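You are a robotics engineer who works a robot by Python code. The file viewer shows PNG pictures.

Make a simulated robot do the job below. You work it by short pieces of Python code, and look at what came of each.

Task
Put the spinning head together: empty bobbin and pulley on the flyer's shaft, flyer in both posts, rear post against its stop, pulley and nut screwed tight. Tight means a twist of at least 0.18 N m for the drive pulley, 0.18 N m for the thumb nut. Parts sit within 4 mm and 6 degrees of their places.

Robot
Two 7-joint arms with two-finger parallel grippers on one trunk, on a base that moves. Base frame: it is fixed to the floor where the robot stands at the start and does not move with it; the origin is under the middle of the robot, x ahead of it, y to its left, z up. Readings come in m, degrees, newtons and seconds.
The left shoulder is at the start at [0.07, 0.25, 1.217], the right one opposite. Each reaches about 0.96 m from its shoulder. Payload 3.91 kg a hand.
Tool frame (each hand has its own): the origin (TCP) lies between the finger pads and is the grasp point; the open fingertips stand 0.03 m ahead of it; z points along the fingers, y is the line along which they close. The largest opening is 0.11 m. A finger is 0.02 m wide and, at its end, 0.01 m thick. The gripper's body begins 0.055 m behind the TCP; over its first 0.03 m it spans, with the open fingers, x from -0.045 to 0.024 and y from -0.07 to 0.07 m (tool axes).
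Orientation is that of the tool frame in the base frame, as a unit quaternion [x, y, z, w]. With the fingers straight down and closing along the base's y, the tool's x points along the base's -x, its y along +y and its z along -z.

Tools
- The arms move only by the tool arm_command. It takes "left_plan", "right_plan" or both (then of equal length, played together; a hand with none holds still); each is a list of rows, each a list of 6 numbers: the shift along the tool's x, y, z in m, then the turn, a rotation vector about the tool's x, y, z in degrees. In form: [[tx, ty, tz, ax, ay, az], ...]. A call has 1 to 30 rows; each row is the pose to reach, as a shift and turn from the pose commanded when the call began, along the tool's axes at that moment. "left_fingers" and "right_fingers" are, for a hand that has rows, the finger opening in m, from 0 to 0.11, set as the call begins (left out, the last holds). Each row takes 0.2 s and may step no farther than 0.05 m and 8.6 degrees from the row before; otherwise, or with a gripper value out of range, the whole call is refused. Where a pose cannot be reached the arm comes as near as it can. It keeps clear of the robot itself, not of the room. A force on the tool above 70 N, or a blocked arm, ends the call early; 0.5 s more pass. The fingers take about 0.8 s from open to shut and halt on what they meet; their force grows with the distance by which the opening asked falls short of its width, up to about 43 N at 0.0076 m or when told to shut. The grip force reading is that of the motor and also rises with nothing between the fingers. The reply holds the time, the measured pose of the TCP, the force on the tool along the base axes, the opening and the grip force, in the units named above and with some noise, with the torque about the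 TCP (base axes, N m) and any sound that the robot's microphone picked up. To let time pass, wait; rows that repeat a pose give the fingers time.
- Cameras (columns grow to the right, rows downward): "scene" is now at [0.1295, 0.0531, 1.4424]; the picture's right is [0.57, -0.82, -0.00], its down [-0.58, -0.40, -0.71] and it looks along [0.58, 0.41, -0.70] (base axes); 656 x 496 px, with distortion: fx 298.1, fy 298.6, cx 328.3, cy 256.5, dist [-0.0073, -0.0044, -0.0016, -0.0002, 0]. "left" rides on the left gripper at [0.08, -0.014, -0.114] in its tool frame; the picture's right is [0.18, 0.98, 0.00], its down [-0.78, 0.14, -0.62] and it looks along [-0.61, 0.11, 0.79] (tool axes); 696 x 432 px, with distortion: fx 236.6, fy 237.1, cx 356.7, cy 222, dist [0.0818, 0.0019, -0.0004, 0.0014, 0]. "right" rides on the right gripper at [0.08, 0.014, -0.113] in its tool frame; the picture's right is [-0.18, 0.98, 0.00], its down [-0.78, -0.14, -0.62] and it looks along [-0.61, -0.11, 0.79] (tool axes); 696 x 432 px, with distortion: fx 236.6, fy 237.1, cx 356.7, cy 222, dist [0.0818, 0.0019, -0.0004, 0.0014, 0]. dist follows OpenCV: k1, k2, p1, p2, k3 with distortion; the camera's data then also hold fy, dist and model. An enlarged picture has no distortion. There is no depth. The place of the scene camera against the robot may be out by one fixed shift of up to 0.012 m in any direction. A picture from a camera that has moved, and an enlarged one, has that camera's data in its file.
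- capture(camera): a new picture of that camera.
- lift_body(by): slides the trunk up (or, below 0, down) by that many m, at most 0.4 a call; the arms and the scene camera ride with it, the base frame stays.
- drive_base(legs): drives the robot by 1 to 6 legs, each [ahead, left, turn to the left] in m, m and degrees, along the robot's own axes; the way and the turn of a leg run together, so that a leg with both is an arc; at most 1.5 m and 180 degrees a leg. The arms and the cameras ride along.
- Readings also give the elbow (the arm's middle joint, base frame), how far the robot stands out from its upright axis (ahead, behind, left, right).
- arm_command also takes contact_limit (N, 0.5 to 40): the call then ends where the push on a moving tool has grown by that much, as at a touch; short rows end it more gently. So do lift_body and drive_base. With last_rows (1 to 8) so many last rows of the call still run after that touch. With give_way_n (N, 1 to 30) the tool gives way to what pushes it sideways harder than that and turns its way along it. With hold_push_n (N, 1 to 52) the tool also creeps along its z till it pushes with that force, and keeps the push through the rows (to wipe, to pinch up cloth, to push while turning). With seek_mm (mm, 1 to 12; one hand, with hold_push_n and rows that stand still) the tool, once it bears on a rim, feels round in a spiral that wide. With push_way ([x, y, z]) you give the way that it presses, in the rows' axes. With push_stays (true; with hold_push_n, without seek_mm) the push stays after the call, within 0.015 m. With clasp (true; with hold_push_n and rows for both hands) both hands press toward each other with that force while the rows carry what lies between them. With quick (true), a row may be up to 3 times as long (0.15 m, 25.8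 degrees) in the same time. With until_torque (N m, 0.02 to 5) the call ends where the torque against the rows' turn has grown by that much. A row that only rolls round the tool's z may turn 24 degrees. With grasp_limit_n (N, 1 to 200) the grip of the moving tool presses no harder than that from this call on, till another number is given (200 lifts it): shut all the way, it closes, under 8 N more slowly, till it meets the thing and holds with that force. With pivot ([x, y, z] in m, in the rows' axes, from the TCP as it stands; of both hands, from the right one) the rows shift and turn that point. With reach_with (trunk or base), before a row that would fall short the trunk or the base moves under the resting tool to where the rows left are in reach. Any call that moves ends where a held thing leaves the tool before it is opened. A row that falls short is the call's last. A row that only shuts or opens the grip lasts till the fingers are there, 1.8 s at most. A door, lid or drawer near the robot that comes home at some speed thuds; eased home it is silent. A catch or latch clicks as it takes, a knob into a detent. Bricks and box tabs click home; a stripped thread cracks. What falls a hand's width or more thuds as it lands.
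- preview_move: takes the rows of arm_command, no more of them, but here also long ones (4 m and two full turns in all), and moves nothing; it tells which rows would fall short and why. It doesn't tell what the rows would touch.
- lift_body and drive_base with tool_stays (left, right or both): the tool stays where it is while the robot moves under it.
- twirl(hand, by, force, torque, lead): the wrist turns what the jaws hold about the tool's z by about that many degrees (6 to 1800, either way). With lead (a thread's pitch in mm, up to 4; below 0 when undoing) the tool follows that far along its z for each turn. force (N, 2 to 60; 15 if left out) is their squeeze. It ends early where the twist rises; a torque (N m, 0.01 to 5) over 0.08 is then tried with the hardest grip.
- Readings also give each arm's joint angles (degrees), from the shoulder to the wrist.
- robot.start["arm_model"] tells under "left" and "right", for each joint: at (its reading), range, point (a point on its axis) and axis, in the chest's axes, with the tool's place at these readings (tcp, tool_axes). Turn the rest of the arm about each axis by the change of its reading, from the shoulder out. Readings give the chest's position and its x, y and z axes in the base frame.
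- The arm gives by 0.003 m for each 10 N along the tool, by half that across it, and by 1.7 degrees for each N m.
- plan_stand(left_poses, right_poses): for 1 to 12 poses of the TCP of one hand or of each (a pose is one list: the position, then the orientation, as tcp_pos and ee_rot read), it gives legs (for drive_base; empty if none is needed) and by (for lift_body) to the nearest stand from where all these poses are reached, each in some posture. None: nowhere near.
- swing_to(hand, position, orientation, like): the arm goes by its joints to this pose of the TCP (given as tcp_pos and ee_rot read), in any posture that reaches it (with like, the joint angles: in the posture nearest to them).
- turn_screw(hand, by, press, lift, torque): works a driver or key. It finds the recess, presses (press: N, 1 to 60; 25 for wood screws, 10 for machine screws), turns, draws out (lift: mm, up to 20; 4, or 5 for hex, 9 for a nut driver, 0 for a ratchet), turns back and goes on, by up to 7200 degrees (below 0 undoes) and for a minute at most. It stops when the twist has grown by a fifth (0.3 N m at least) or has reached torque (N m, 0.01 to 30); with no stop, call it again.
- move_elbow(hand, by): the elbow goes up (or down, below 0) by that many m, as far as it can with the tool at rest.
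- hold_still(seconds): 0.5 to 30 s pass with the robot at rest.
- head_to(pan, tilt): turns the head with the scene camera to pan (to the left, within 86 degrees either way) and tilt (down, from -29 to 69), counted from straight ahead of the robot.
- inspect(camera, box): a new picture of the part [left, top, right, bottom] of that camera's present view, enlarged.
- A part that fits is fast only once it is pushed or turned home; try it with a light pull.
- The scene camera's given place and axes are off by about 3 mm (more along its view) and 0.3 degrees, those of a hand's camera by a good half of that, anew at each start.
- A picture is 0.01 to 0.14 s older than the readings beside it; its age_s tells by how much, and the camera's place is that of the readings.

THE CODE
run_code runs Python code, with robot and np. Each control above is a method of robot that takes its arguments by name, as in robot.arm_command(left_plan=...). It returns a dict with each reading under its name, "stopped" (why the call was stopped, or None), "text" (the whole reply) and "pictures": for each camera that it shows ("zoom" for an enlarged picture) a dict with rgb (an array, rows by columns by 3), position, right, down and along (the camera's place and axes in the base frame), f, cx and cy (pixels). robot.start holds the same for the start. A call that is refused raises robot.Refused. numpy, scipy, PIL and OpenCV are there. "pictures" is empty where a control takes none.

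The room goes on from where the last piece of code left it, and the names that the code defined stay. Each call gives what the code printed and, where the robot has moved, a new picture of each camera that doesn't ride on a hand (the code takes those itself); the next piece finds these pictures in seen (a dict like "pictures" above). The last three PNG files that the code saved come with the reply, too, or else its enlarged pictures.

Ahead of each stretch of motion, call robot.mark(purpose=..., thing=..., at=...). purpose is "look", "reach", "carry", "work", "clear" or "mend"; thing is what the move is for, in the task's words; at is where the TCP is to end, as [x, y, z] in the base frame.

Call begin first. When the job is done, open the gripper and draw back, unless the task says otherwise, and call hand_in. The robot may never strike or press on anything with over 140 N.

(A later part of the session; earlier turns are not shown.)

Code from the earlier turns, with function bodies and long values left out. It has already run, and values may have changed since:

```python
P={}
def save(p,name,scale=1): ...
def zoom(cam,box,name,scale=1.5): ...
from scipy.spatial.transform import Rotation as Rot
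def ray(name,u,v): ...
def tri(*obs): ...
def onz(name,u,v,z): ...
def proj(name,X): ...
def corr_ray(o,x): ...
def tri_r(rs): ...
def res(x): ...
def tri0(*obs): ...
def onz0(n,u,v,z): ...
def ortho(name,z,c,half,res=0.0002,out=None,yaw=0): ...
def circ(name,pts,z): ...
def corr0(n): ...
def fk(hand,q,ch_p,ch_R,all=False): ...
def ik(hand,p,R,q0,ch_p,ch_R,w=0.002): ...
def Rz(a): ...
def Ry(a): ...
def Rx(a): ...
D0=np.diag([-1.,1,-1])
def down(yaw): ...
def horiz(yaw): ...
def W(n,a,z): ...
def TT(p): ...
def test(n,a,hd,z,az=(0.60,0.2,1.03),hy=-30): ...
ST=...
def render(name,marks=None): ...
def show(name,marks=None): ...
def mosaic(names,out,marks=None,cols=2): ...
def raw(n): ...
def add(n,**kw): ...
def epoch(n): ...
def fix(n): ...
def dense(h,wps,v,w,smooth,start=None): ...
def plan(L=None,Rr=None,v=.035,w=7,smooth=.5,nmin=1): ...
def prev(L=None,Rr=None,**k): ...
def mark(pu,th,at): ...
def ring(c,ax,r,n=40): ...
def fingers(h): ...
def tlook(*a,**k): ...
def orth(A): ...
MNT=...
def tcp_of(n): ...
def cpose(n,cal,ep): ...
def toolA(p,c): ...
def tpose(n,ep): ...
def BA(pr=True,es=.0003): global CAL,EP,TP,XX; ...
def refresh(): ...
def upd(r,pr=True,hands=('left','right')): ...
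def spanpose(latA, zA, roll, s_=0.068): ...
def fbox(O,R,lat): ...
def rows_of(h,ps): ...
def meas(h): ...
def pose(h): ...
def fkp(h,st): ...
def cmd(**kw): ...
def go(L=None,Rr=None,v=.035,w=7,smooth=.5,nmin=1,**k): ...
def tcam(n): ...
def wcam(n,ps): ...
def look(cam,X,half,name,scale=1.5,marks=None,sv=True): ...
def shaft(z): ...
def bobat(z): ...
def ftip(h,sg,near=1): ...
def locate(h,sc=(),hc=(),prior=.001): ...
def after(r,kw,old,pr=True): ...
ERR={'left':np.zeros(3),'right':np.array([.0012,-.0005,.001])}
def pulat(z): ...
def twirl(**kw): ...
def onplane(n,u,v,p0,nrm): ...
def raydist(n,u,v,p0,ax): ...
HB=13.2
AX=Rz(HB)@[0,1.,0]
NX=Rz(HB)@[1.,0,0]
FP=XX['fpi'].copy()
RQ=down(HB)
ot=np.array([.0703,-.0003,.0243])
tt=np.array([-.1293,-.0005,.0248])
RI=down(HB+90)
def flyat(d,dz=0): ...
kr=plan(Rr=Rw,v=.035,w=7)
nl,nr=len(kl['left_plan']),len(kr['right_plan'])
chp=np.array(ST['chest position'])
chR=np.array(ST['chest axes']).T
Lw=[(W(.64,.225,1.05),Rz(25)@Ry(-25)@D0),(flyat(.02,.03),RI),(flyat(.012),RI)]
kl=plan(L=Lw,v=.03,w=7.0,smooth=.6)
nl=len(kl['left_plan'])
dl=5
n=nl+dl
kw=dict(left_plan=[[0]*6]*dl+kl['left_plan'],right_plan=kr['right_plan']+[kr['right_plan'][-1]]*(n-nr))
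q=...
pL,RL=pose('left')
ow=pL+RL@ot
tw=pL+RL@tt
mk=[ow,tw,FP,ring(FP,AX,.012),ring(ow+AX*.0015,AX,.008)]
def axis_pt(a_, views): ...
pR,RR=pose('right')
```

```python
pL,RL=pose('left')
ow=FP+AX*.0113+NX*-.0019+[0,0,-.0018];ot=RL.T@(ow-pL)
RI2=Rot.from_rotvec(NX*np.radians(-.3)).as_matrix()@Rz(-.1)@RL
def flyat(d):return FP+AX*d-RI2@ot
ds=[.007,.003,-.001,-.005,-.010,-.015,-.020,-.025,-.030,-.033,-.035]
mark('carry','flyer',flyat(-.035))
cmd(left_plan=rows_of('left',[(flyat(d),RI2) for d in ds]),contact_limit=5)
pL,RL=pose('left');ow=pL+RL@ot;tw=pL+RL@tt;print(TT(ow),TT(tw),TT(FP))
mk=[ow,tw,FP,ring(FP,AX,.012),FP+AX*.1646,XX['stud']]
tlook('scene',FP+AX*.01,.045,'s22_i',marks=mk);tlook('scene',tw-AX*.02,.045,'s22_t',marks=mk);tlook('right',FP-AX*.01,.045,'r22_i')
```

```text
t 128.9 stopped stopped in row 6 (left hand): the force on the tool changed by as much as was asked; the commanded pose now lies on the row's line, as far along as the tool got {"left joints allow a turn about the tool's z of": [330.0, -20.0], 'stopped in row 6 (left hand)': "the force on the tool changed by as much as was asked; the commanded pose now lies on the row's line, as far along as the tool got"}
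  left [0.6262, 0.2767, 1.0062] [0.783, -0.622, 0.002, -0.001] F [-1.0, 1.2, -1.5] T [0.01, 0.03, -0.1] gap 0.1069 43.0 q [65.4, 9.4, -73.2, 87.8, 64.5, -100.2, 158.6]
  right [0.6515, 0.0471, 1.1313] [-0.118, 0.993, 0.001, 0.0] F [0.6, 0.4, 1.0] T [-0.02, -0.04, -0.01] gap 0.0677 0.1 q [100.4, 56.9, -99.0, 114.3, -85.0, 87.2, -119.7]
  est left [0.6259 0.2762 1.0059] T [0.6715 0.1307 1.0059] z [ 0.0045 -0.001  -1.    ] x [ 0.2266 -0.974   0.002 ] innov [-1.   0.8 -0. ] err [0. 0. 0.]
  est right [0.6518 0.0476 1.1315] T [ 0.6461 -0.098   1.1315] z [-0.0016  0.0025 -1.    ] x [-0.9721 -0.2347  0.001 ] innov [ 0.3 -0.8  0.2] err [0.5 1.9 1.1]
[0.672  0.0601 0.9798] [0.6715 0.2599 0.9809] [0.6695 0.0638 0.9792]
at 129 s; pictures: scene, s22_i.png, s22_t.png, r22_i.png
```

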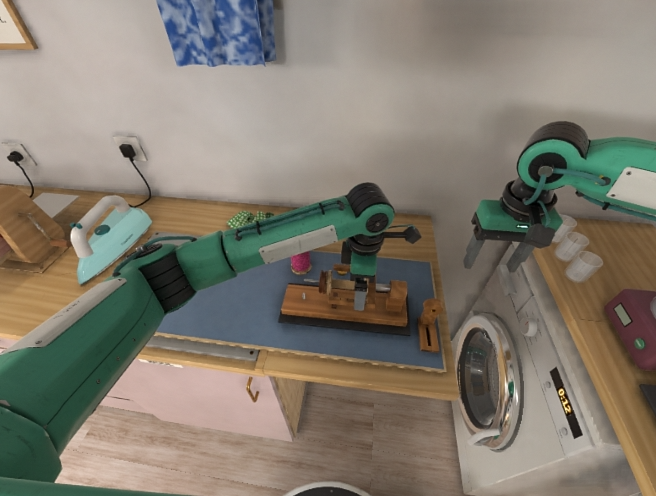

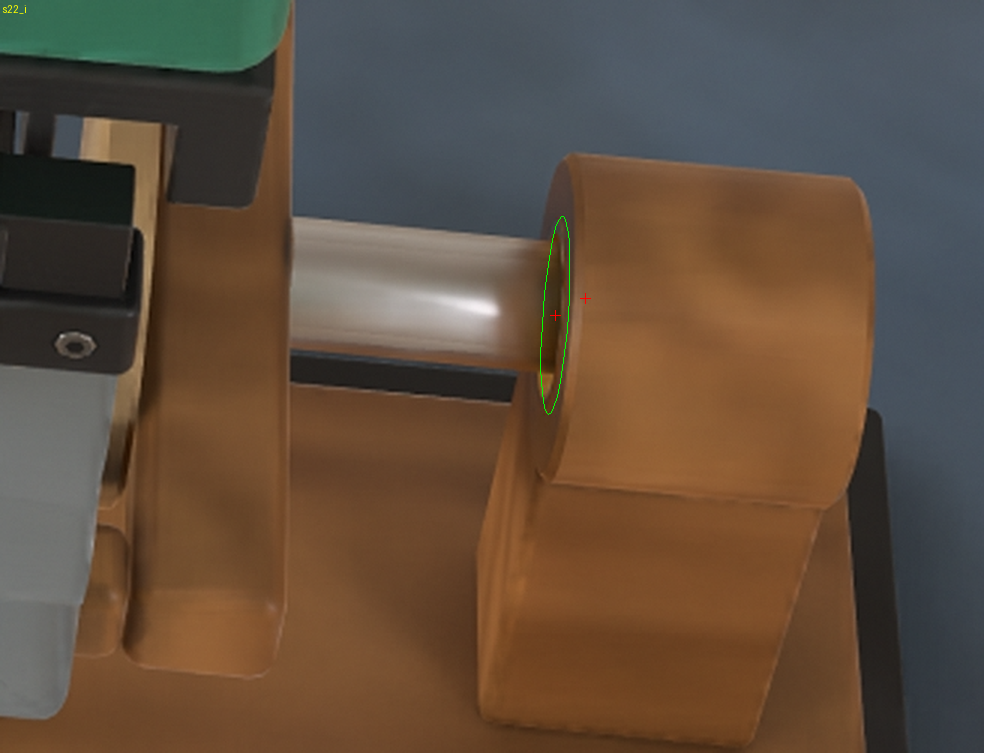

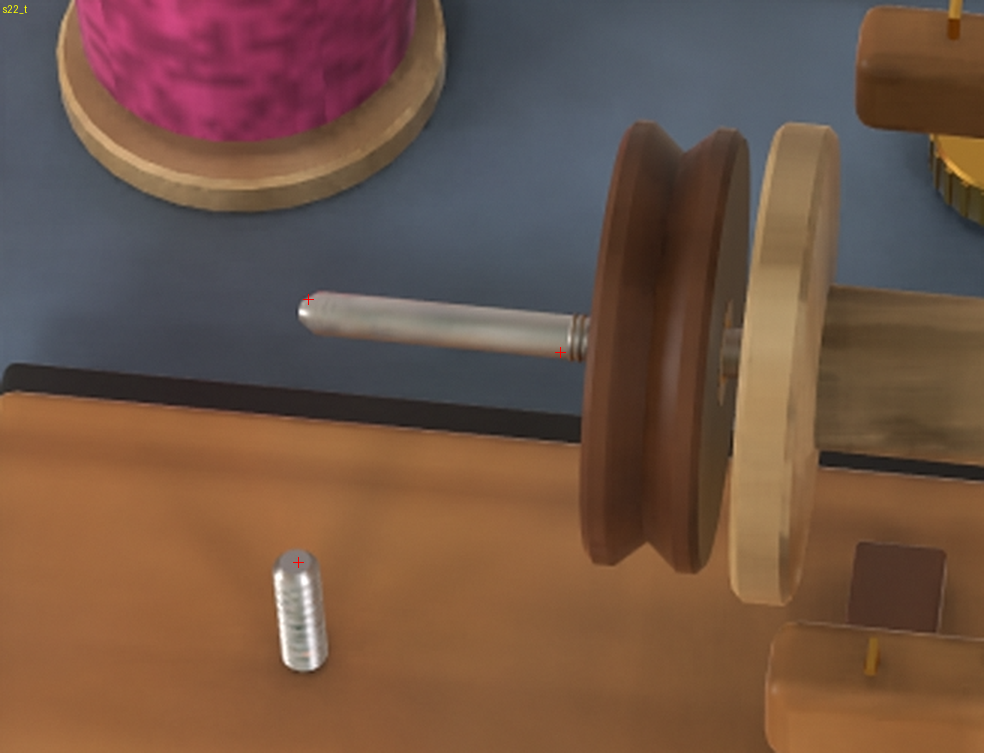

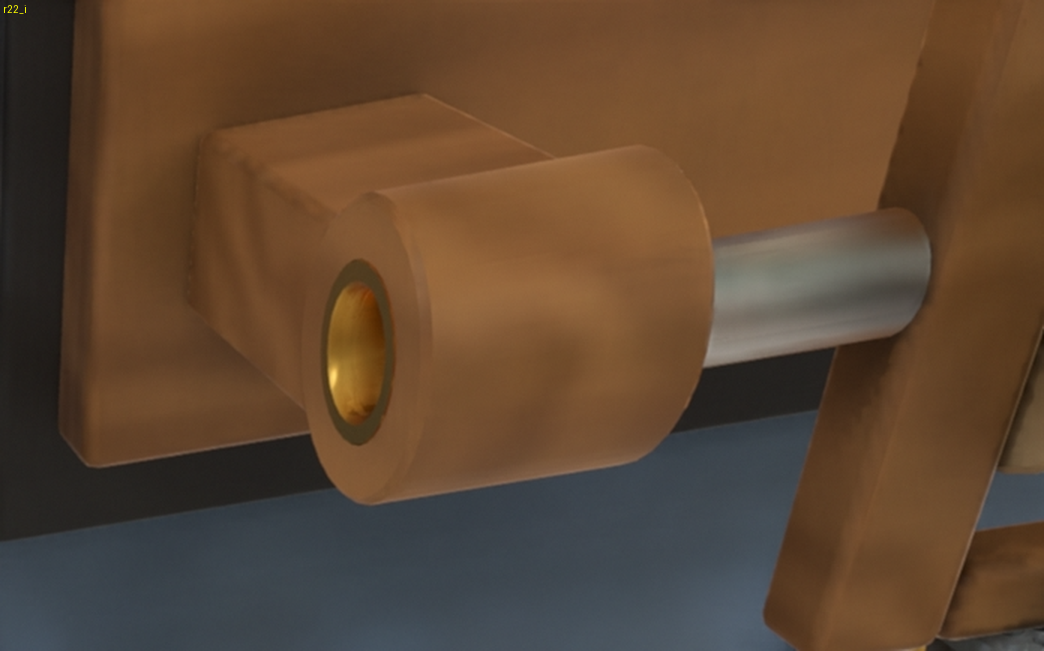

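```python
pL,RL=pose('left');ow=pL+RL@ot
RI2=Rz(.25)@RL;o0=ow-NX*.0015
ds=[.001,.004,.008,.013,.018,.023,.027,.030,.032]
mark('carry','flyer',o0-AX*.032-RI2@ot)
cmd(left_plan=rows_of('left',[(o0-AX*d-RI2@ot,RI2) for d in ds]),contact_limit=6)
pL,RL=pose('left');ow=pL+RL@ot;tw=pL+RL@tt;print(TT(ow),TT(tw),TT(FP))
mk=[ow,tw,FP,ring(FP,AX,.012),FP+AX*.1646,XX['stud']]
tlook('scene',FP+AX*.01,.045,'s23_i',marks=mk);tlook('scene',tw-AX*.02,.045,'s23_t',marks=mk);tlook('right',FP-AX*.01,.045,'r23_i')
```

```text
t 131.1 stopped None {"left joints allow a turn about the tool's z of": [330.0, -20.0]}
  left [0.6304, 0.2464, 1.0042] [0.784, -0.621, 0.003, 0.0] F [1.0, 1.8, -3.3] T [0.06, -0.04, 0.09] gap 0.1069 43.3 q [65.4, 5.3, -73.4, 84.9, 63.5, -100.2, 159.7]
  right [0.6519, 0.0473, 1.1312] [-0.119, 0.993, 0.001, -0.001] F [0.3, -0.5, 0.4] T [-0.03, -0.01, -0.04] gap 0.0677 0.0 q [100.4, 56.8, -99.0, 114.4, -85.0, 87.3, -119.6]
  est left [0.6301 0.2458 1.0048] T [0.6689 0.1001 1.0048] z [ 0.0044 -0.0039 -1.    ] x [ 0.2288 -0.9735  0.0048] innov [ 0.7  0.2 -0.6] err [-1.   0.9 -0.9]
  est right [0.6519 0.0475 1.1315] T [ 0.6462 -0.0981  1.1315] z [-0.0019  0.0025 -1.    ] x [-0.972  -0.235   0.0012] innov [ 0.7 -0.4  0.1] err [0.5 1.9 1.1]
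[0.6696 0.0295 0.9789] [0.6686 0.2293 0.9794] [0.6695 0.0638 0.9792]
at 131 s; pictures: scene, s23_i.png, s23_t.png, r23_i.png
```

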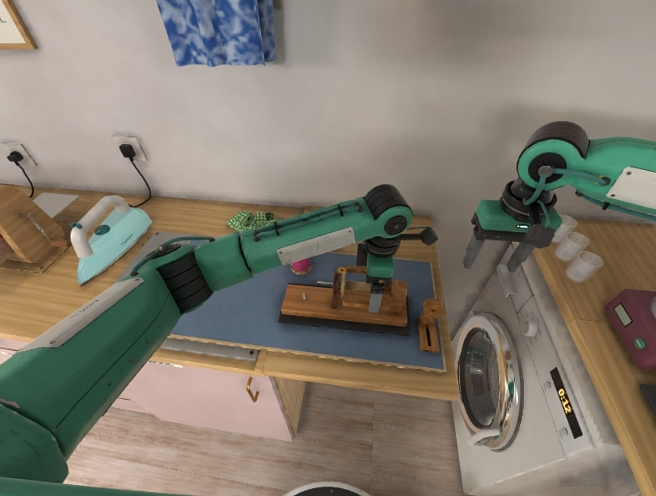

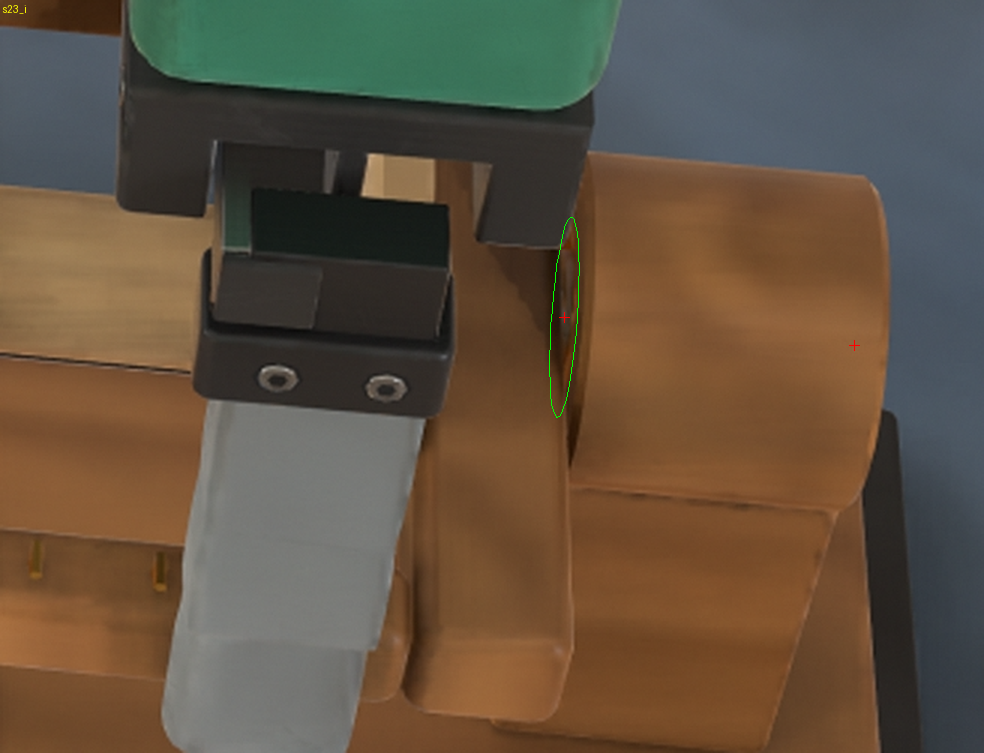

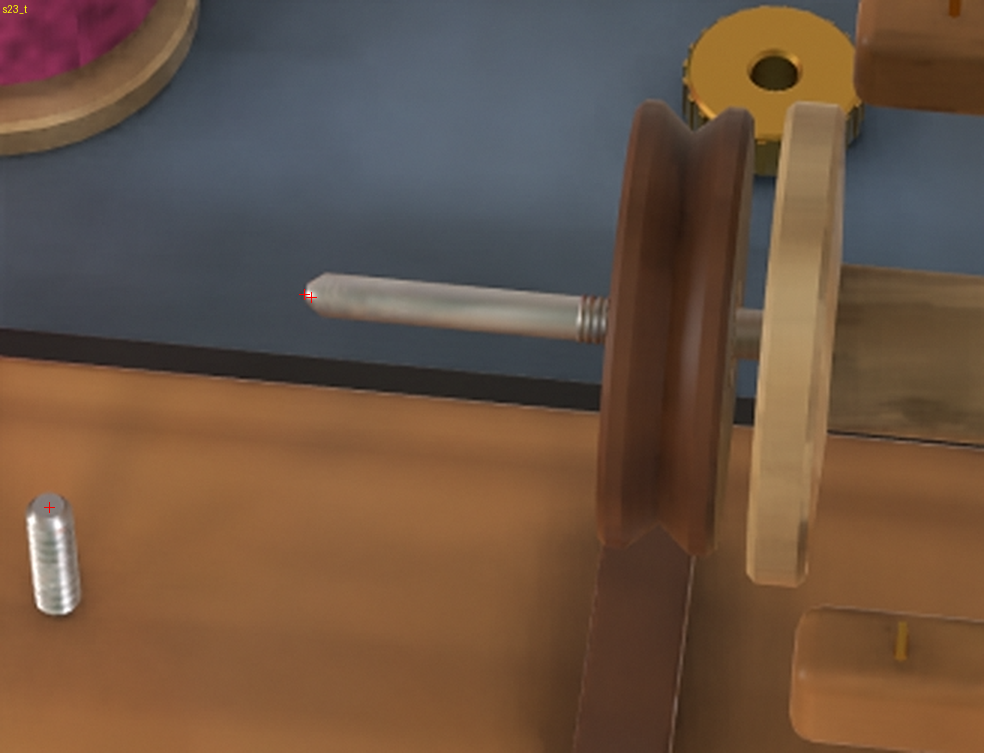

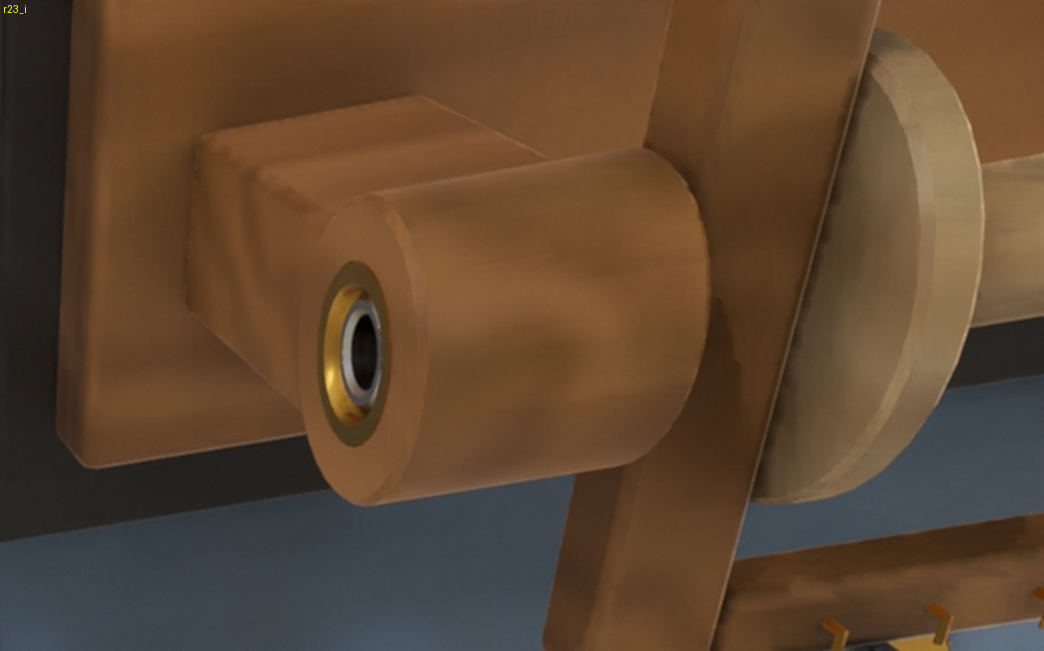

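```python
mark('clear','flyer',pL+[0,0,.06])
cmd(left_plan=[[0]*6],left_fingers=.11)
tlook('scene',tw-AX*.02,.045,'s24_t',marks=mk);tlook('left',FP+AX*.04,.07,'l24_w');tlook('right',FP-AX*.01,.045,'r24_i')
```

```text
t 132.4 stopped None {'left_mean force': [0.62, 0.09, -0.62], 'right_mean force': [0.08, -0.34, 0.16], "left joints allow a turn about the tool's z of": [330.0, -20.0]}
  left [0.6292, 0.2453, 1.0049] [0.784, -0.621, 0.003, 0.0] F [0.3, -0.5, -1.2] T [0.02, -0.04, -0.03] gap 0.11 0.0 q [65.3, 5.5, -73.3, 85.1, 63.6, -100.3, 159.7]
  right [0.6516, 0.0472, 1.1312] [-0.119, 0.993, 0.001, -0.001] F [0.7, 0.5, 1.1] T [0.02, -0.03, -0.01] gap 0.0677 0.1 q [100.4, 56.8, -99.0, 114.3, -85.0, 87.3, -119.6]
  est left [0.629  0.2466 1.0048] T [0.668  0.1011 1.0048] z [ 0.0039 -0.0044 -1.    ] x [ 0.2282 -0.9736  0.0051] innov [ 0.5 -0.8 -0.2] err [-1.7  1.4 -0.7]
  est right [0.652  0.0474 1.1315] T [ 0.6463 -0.0982  1.1315] z [-0.002   0.0025 -1.    ] x [-0.972  -0.2351  0.0014] innov [ 0.3 -0.4  0.1] err [0.5 1.9 1.1]
at 132 s; pictures: scene, s24_t.png, l24_w.png, r24_i.png
```

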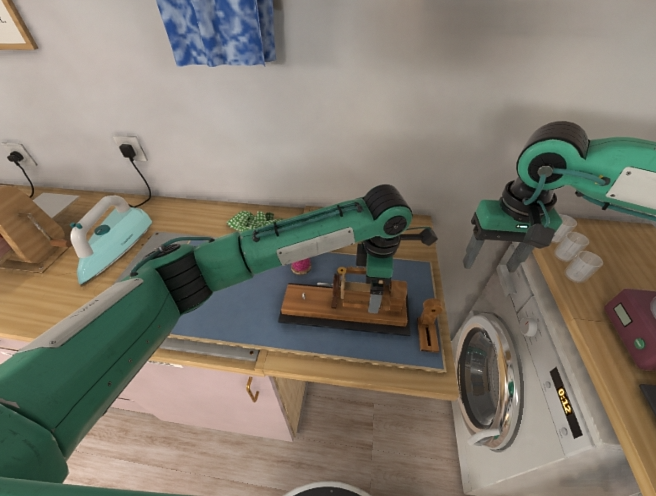

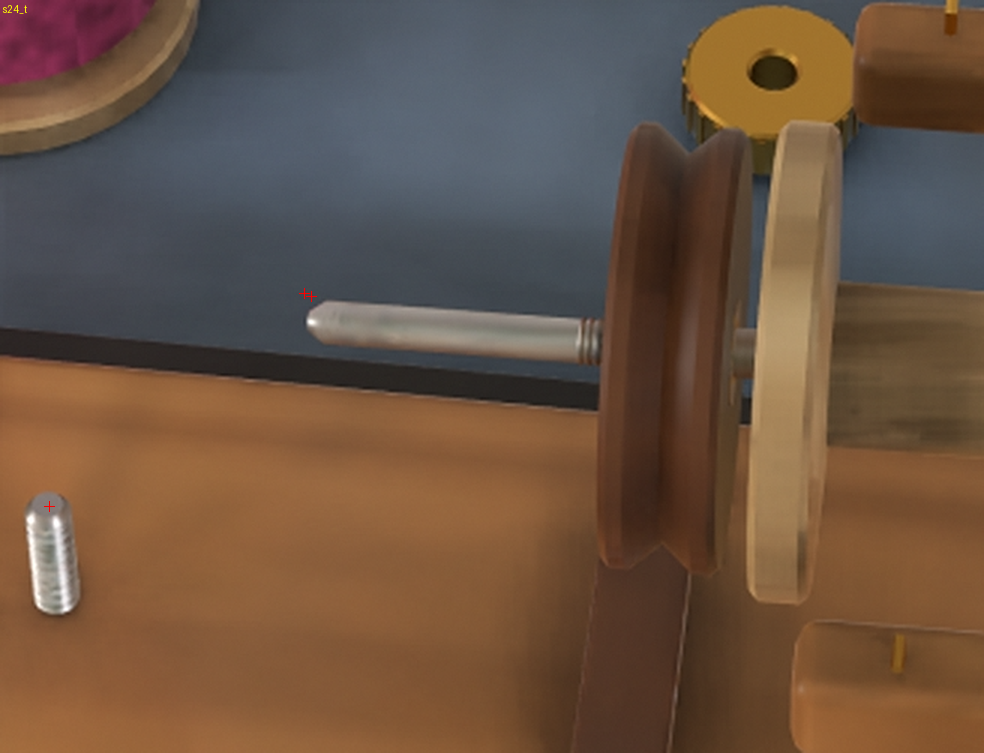

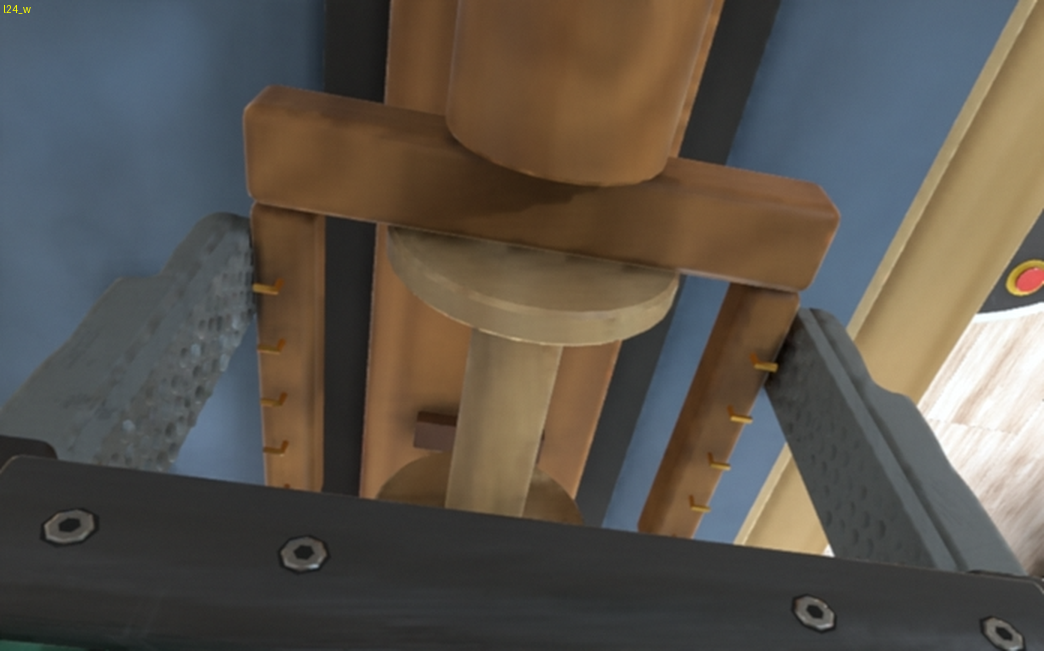

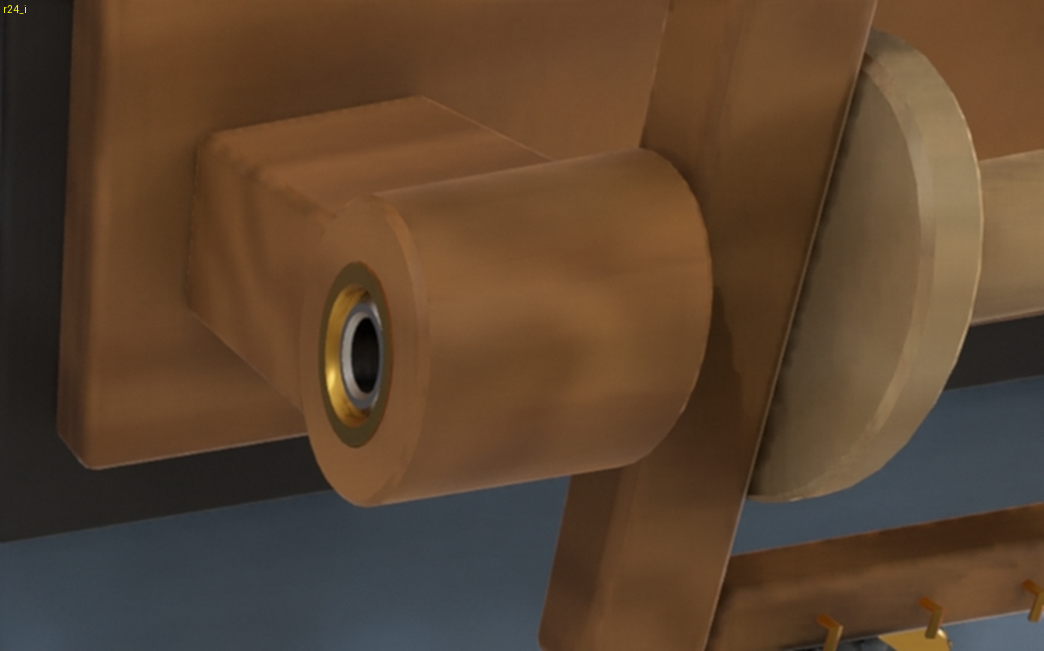

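```python
pL,RL=pose('left');pR,RR=pose('right')
gN=np.r_[XX['nut'][:2],.9128];RN=down(70)
gQ=XX['rph']+NX*.006+[0,0,.012]
kl=plan(L=[(pL+NX*.0009+[0,0,.006],RL),(pL+NX*.0009+[0,0,.06],RL),(gN+[0,0,.14],RN),(gN+[0,0,.022]+ERR['left'],RN)],v=.03,smooth=.4)
kr=plan(Rr=[(gQ+[0,0,.09],RQ),(gQ+[0,0,.045]+ERR['right'],RQ)],v=.03)
kl['left_plan']=rows_of('left',[(pL+NX*.0009+[0,0,.003],RL)])+kl['left_plan']
nl,nr=len(kl['left_plan']),len(kr['right_plan']);print(nl,nr)
kw=dict(left_plan=kl['left_plan'],right_plan=[[0]*6]*(nl-nr)+kr['right_plan'])
print(robot.preview_move(**kw)['text'])
# the fingers must stay wide until they are past the flyer's arms
k=3;mark('clear','flyer',pL+[0,0,.05])
cmd(left_plan=kw['left_plan'][:k])
pL,RL=pose('left')
tlook('scene',FP+AX*.08,.09,'s25_w',marks=mk);tlook('scene',tw-AX*.02,.045,'s25_t',marks=mk);tlook('left',FP+AX*.07,.09,'l25_w',marks=mk+[np.array([FP,FP+AX*.165]),XX['nut']])
```

```text
13 6
every row is in reach
t 133.4 stopped None {"left joints allow a turn about the tool's z of": [330.0, -20.0]}
  left [0.6307, 0.246, 1.0509] [0.784, -0.621, 0.003, 0.0] F [-0.8, 0.2, 0.2] T [0.02, 0.02, -0.04] gap 0.11 0.0 q [68.9, 5.2, -71.3, 86.3, 67.0, -103.7, 161.0]
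  right [0.6517, 0.0472, 1.1312] [-0.119, 0.993, 0.001, 0.0] F [0.1, -0.1, 0.6] T [0.0, 0.01, 0.03] gap 0.0677 0.1 q [100.5, 56.8, -98.9, 114.3, -84.9, 87.3, -119.6]
  est left [0.631  0.2465 1.0502] T [0.6699 0.1006 1.0502] z [ 0.005  -0.0042 -1.    ] x [ 0.229  -0.9734  0.0053] innov [-0.1  0.1  1.6] err [-0.9  0.4 -0.1]
  est right [0.652  0.0473 1.1315] T [ 0.6463 -0.0983  1.1315] z [-0.0015  0.0026 -1.    ] x [-0.972  -0.2351  0.0009] innov [ 0.3 -0.4  0.1] err [0.5 1.9 1.1]
at 133 s; pictures: scene, s25_w.png, s25_t.png, l25_w.png
```

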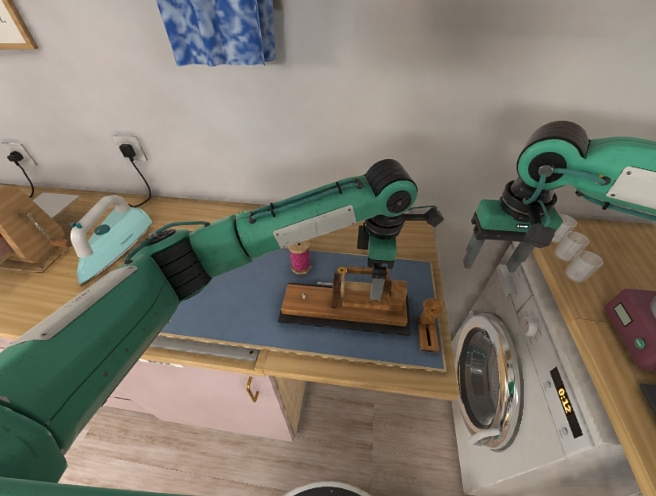

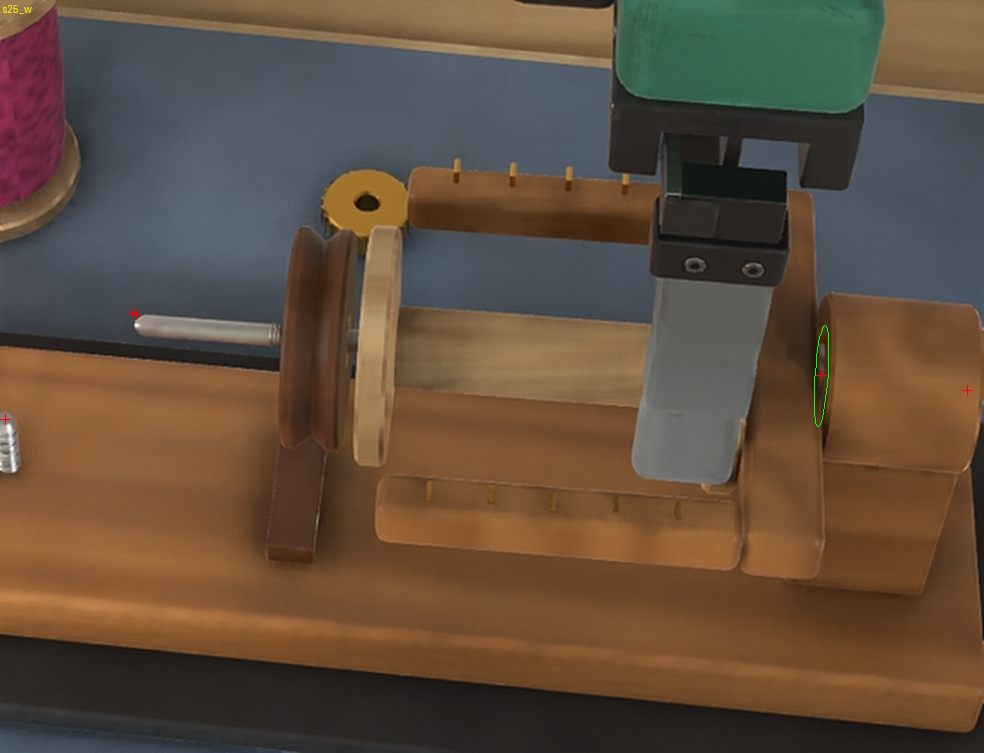

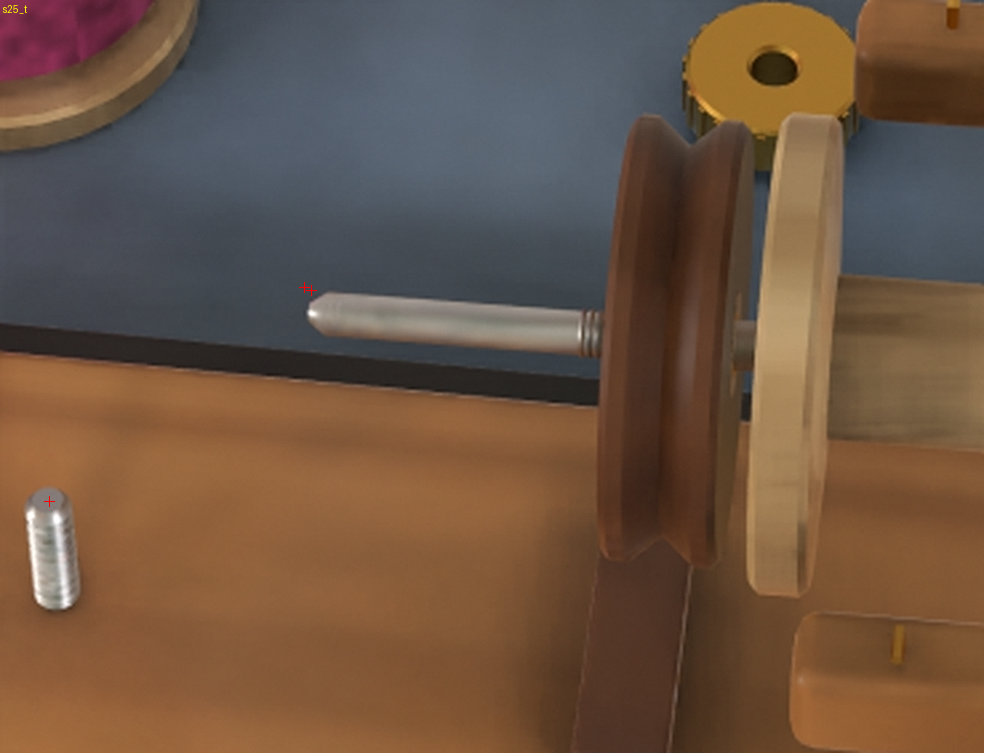

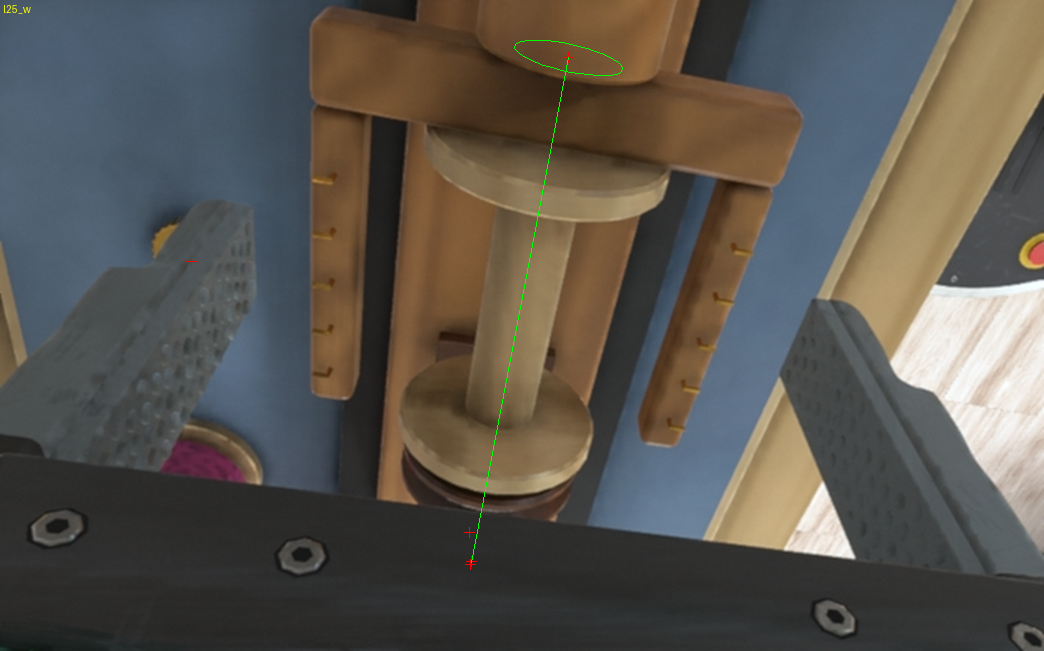

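```python
HQ=13.5;RQL=Rz(HQ)@Ry(-20)@D0;RH=Rz(HB-90)@Ry(30)@D0;RQF=Rz(HB-90)@Ry(-20)@D0
G=XX['rph']+NX*.005;gQ=G-RQL@[0,0,.019]
pL,RL=pose('left');pR,RR=pose('right')
Lw=[(W(.66,.07,1.075),down(85)),(gQ+[0,0,.085],RQL),(gQ+[0,0,.04]+ERR['left'],RQL)]
Rw=[(W(.655,-.18,1.12),Rz(-20)@Ry(10)@D0),(W(.665,-.18,1.10),RH)]
prev(L=Lw,Rr=Rw)
chp=np.array(ST['chest position']);chR=np.array(ST['chest axes']).T
q=np.array(ST['left_joint angles'])
for p,R in Lw+[(gQ,RQL),(gQ+[0,0,.13],RQL),(W(.62,.12,1.11),Rz(-35)@Ry(-20)@D0),(W(.668,.255,1.05),RQF),(W(.668,.255,.997),RQF),(W(.668,.214,.997),RQF)]:
    q,e1,e2=ik('left',p,R,q,chp,chR,w=.01);print(q.round(0),round(e1,1),TT(fk('left',q,chp,chR,True)[2][3]).round(2))
q=np.array(ST['right_joint angles']);print(ST['right_elbow'])
for p,R in Rw+[(W(.669,.135,1.05),RH),(W(.669,.135,.993),RH)]:
    q,e1,e2=ik('right',p,R,q,chp,chR,w=.01);print(q.round(0),round(e1,1),fk('right',q,chp,chR,True)[2][3].round(2))
```

```text
rows [16, 16] every row is in reach
[  74.    2.  -74.   84.   72. -103.  146.] 0.0 [0.54 0.41 1.19]
[ 82. -10. -92.  83.  62. -88.  90.] 0.1 [0.55 0.33 1.24]
[ 79. -10. -95.  82.  60. -85.  91.] 0.0 [0.54 0.33 1.22]
[ 76. -10. -98.  79.  57. -82.  91.] 0.0 [0.54 0.33 1.2 ]
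[ 86. -10. -89.  84.  66. -91.  90.] 0.0 [0.55 0.33 1.27]
[ 85.  20. -86. 110.  74. -78.  39.] 0.1 [0.53 0.53 1.27]
[ 77.  36. -83. 101.  89. -74. -31.] 0.1 [0.47 0.63 1.22]
[ 73.  35. -85.  99.  86. -70. -32.] 0.0 [0.46 0.63 1.2 ]
[ 73.  30. -85.  98.  84. -70. -29.] 0.0 [0.48 0.6  1.2 ]
[0.5266, -0.305, 1.3369]
[ 100.   64. -100.  105.  -77.   89. -102.] 0.0 [ 0.5  -0.34  1.32]
[  95.   73. -101.  105.  -64.   68.  -61.] 0.1 [ 0.45 -0.38  1.3 ]
[  90.   35. -102.  104.  -82.   50.  -23.] 0.1 [ 0.6  -0.17  1.29]
[  84.   34. -104.  101.  -86.   47.  -24.] 0.0 [ 0.6  -0.17  1.26]
at 133 s; pictures: scene
```

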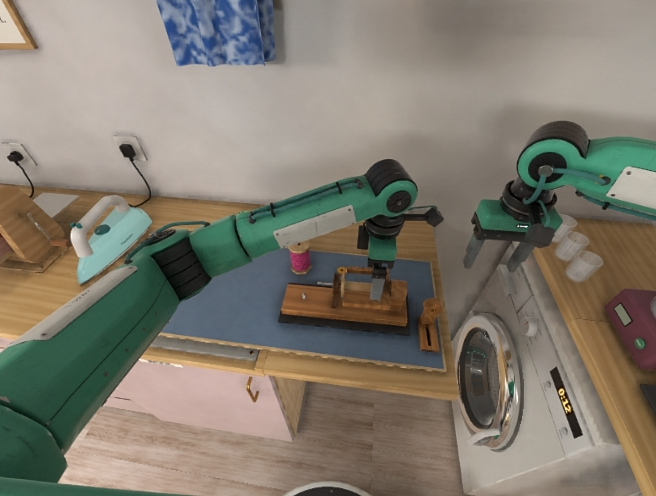

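```python
p=robot.capture(camera='right')['pictures']['right'];save(p,'rfull',2);p['scale']=2;P['r0']['scale']=2
```

```text
at 133 s; pictures: rfull.png
```

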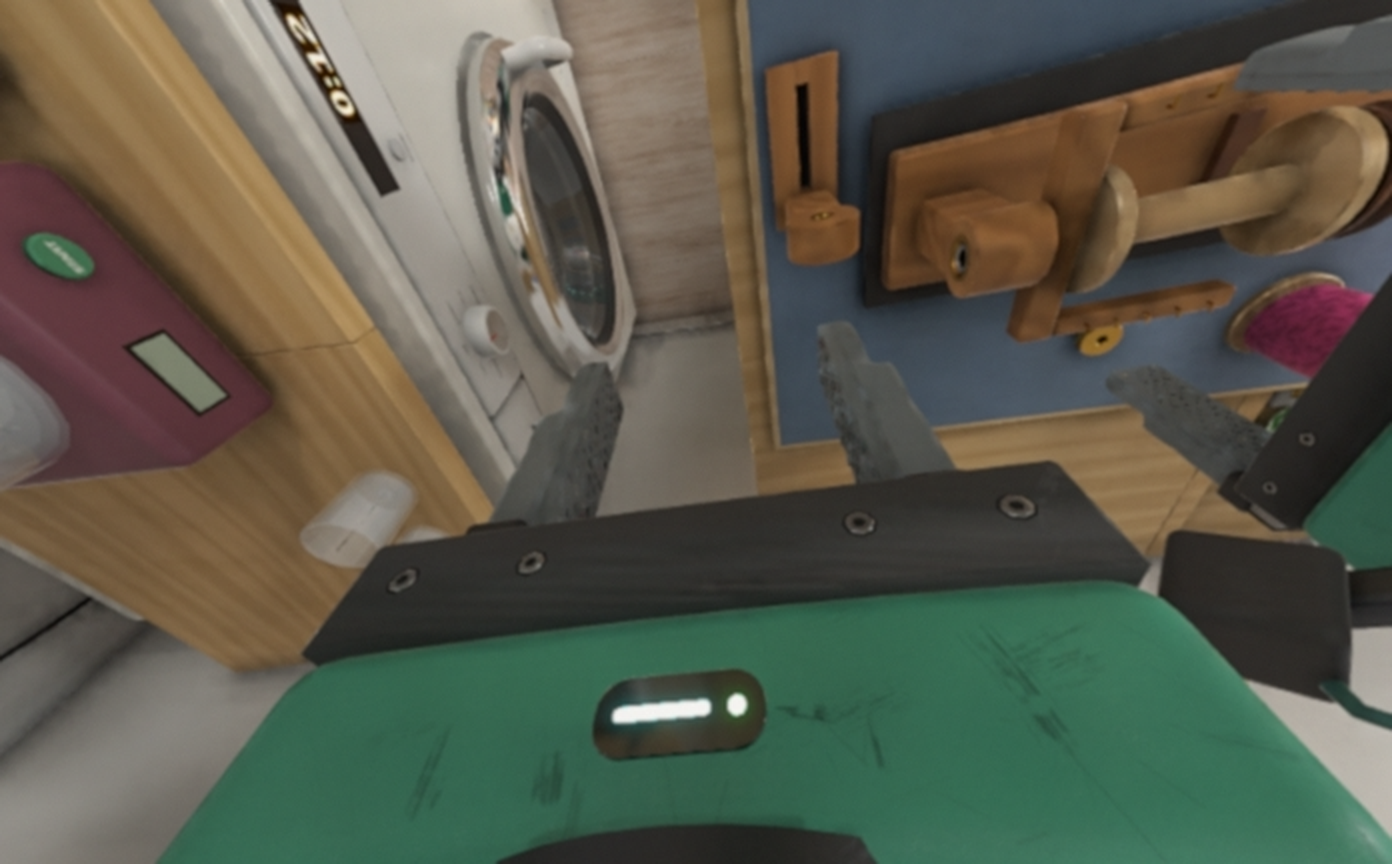

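```python
sc=robot.capture(camera='scene')['pictures']['scene']
X,e=tri((sc,624,315),('rfull',178,372));print(X,TT(X),e)
for z in(X[2],X[2]+.03,X[2]+.06):print(TT(onz('rfull',65,430,z)),TT(onz('rfull',2,360,z)),TT(onz('rfull',2,485,z)))
print('kettle base',[TT(onz('r0',*uv,X[2]-.02)).round(2) for uv in[(262,470),(120,340),(240,520)]])
q=np.array(ST['right_joint angles']);print([TT(x).round(2) for x in fk('right',q,chp,chR,True)[2][[3,5]]])
for p,R in Rw:
    q,e1,e2=ik('right',p,R,q,chp,chR,w=.01);print([TT(x).round(2) for x in fk('right',q,chp,chR,True)[2][[3,5]]])
print(TT([0.4201,-0.4243,1.31]))
```

```text
[ 0.748  -0.2733  0.9749] [ 0.6689 -0.4322  0.9749] [3.1497 3.1497]
[ 0.6951 -0.5214  0.9749] [ 0.6486 -0.5053  0.9749] [ 0.7288 -0.5962  0.9749]
[ 0.6809 -0.4732  1.0049] [ 0.6396 -0.4588  1.0049] [ 0.7109 -0.5397  1.0049]
[ 0.6666 -0.4249  1.0349] [ 0.6305 -0.4124  1.0349] [ 0.6929 -0.4832  1.0349]
kettle base [array([ 0.51, -0.63,  0.95]), array([ 0.39, -0.6 ,  0.95]), array([ 0.55, -0.71,  0.95])]
[array([ 0.45, -0.42,  1.34]), array([ 0.64, -0.1 ,  1.32])]
[array([ 0.41, -0.45,  1.32]), array([ 0.68, -0.2 ,  1.31])]
[array([ 0.36, -0.47,  1.3 ]), array([ 0.67, -0.28,  1.26])]
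[ 0.3157 -0.5068  1.31  ]
at 133 s; pictures: none, as the robot has not moved
```

```python
mark('reach','rear post',gQ)
go(L=Lw,Rr=Rw,left_fingers=.058,right_fingers=.04)
pL,RL=pose('left')
tlook('left',XX['rph']-[0,0,.025],.06,'l26_p',marks=[XX['rph'],XX['sl1'],XX['sl2']]);tlook('scene',XX['rph'],.06,'s26_p',marks=[XX['rph']]+fingers('left'))
tlook('left',XX['rph'],.012,'l26_h',marks=[ring(XX['rph'],NX,.0043)])
```

```text
t 137.0 stopped None {"left joints allow a turn about the tool's z of": [270.0, -100.0], "right joints allow a turn about the tool's z of": [240.0, -110.0]}
  left [0.6332, 0.1074, 1.0066] [-0.117, 0.978, 0.021, 0.171] F [-0.5, 0.3, 0.2] T [0.0, -0.03, -0.03] gap 0.0581 0.1 q [77.1, -9.6, -93.3, 82.0, 57.5, -86.9, 89.9]
  right [0.6881, -0.0291, 1.0995] [0.601, 0.755, 0.163, -0.204] F [0.5, -0.6, -1.0] T [0.0, -0.01, 0.01] gap 0.0397 0.0 q [93.5, 73.4, -99.0, 105.2, -64.7, 67.6, -60.8]
  est left [0.6326 0.1067 1.0069] T [ 0.6405 -0.0361  1.0069] z [ 0.3287  0.0802 -0.941 ] x [-0.9145 -0.2219 -0.3383] innov [0.5 0.7 0. ] err [-0.8  0.1 -0.7]
  est right [ 0.6879 -0.0292  1.1   ] T [ 0.6643 -0.1809  1.1   ] z [-0.1118  0.4907 -0.8641] x [-0.1949  0.8419  0.5033] innov [ 0.5 -0.7  0.1] err [0.  0.7 1. ]
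at 137 s; pictures: scene, l26_p.png, s26_p.png, l26_h.png
```

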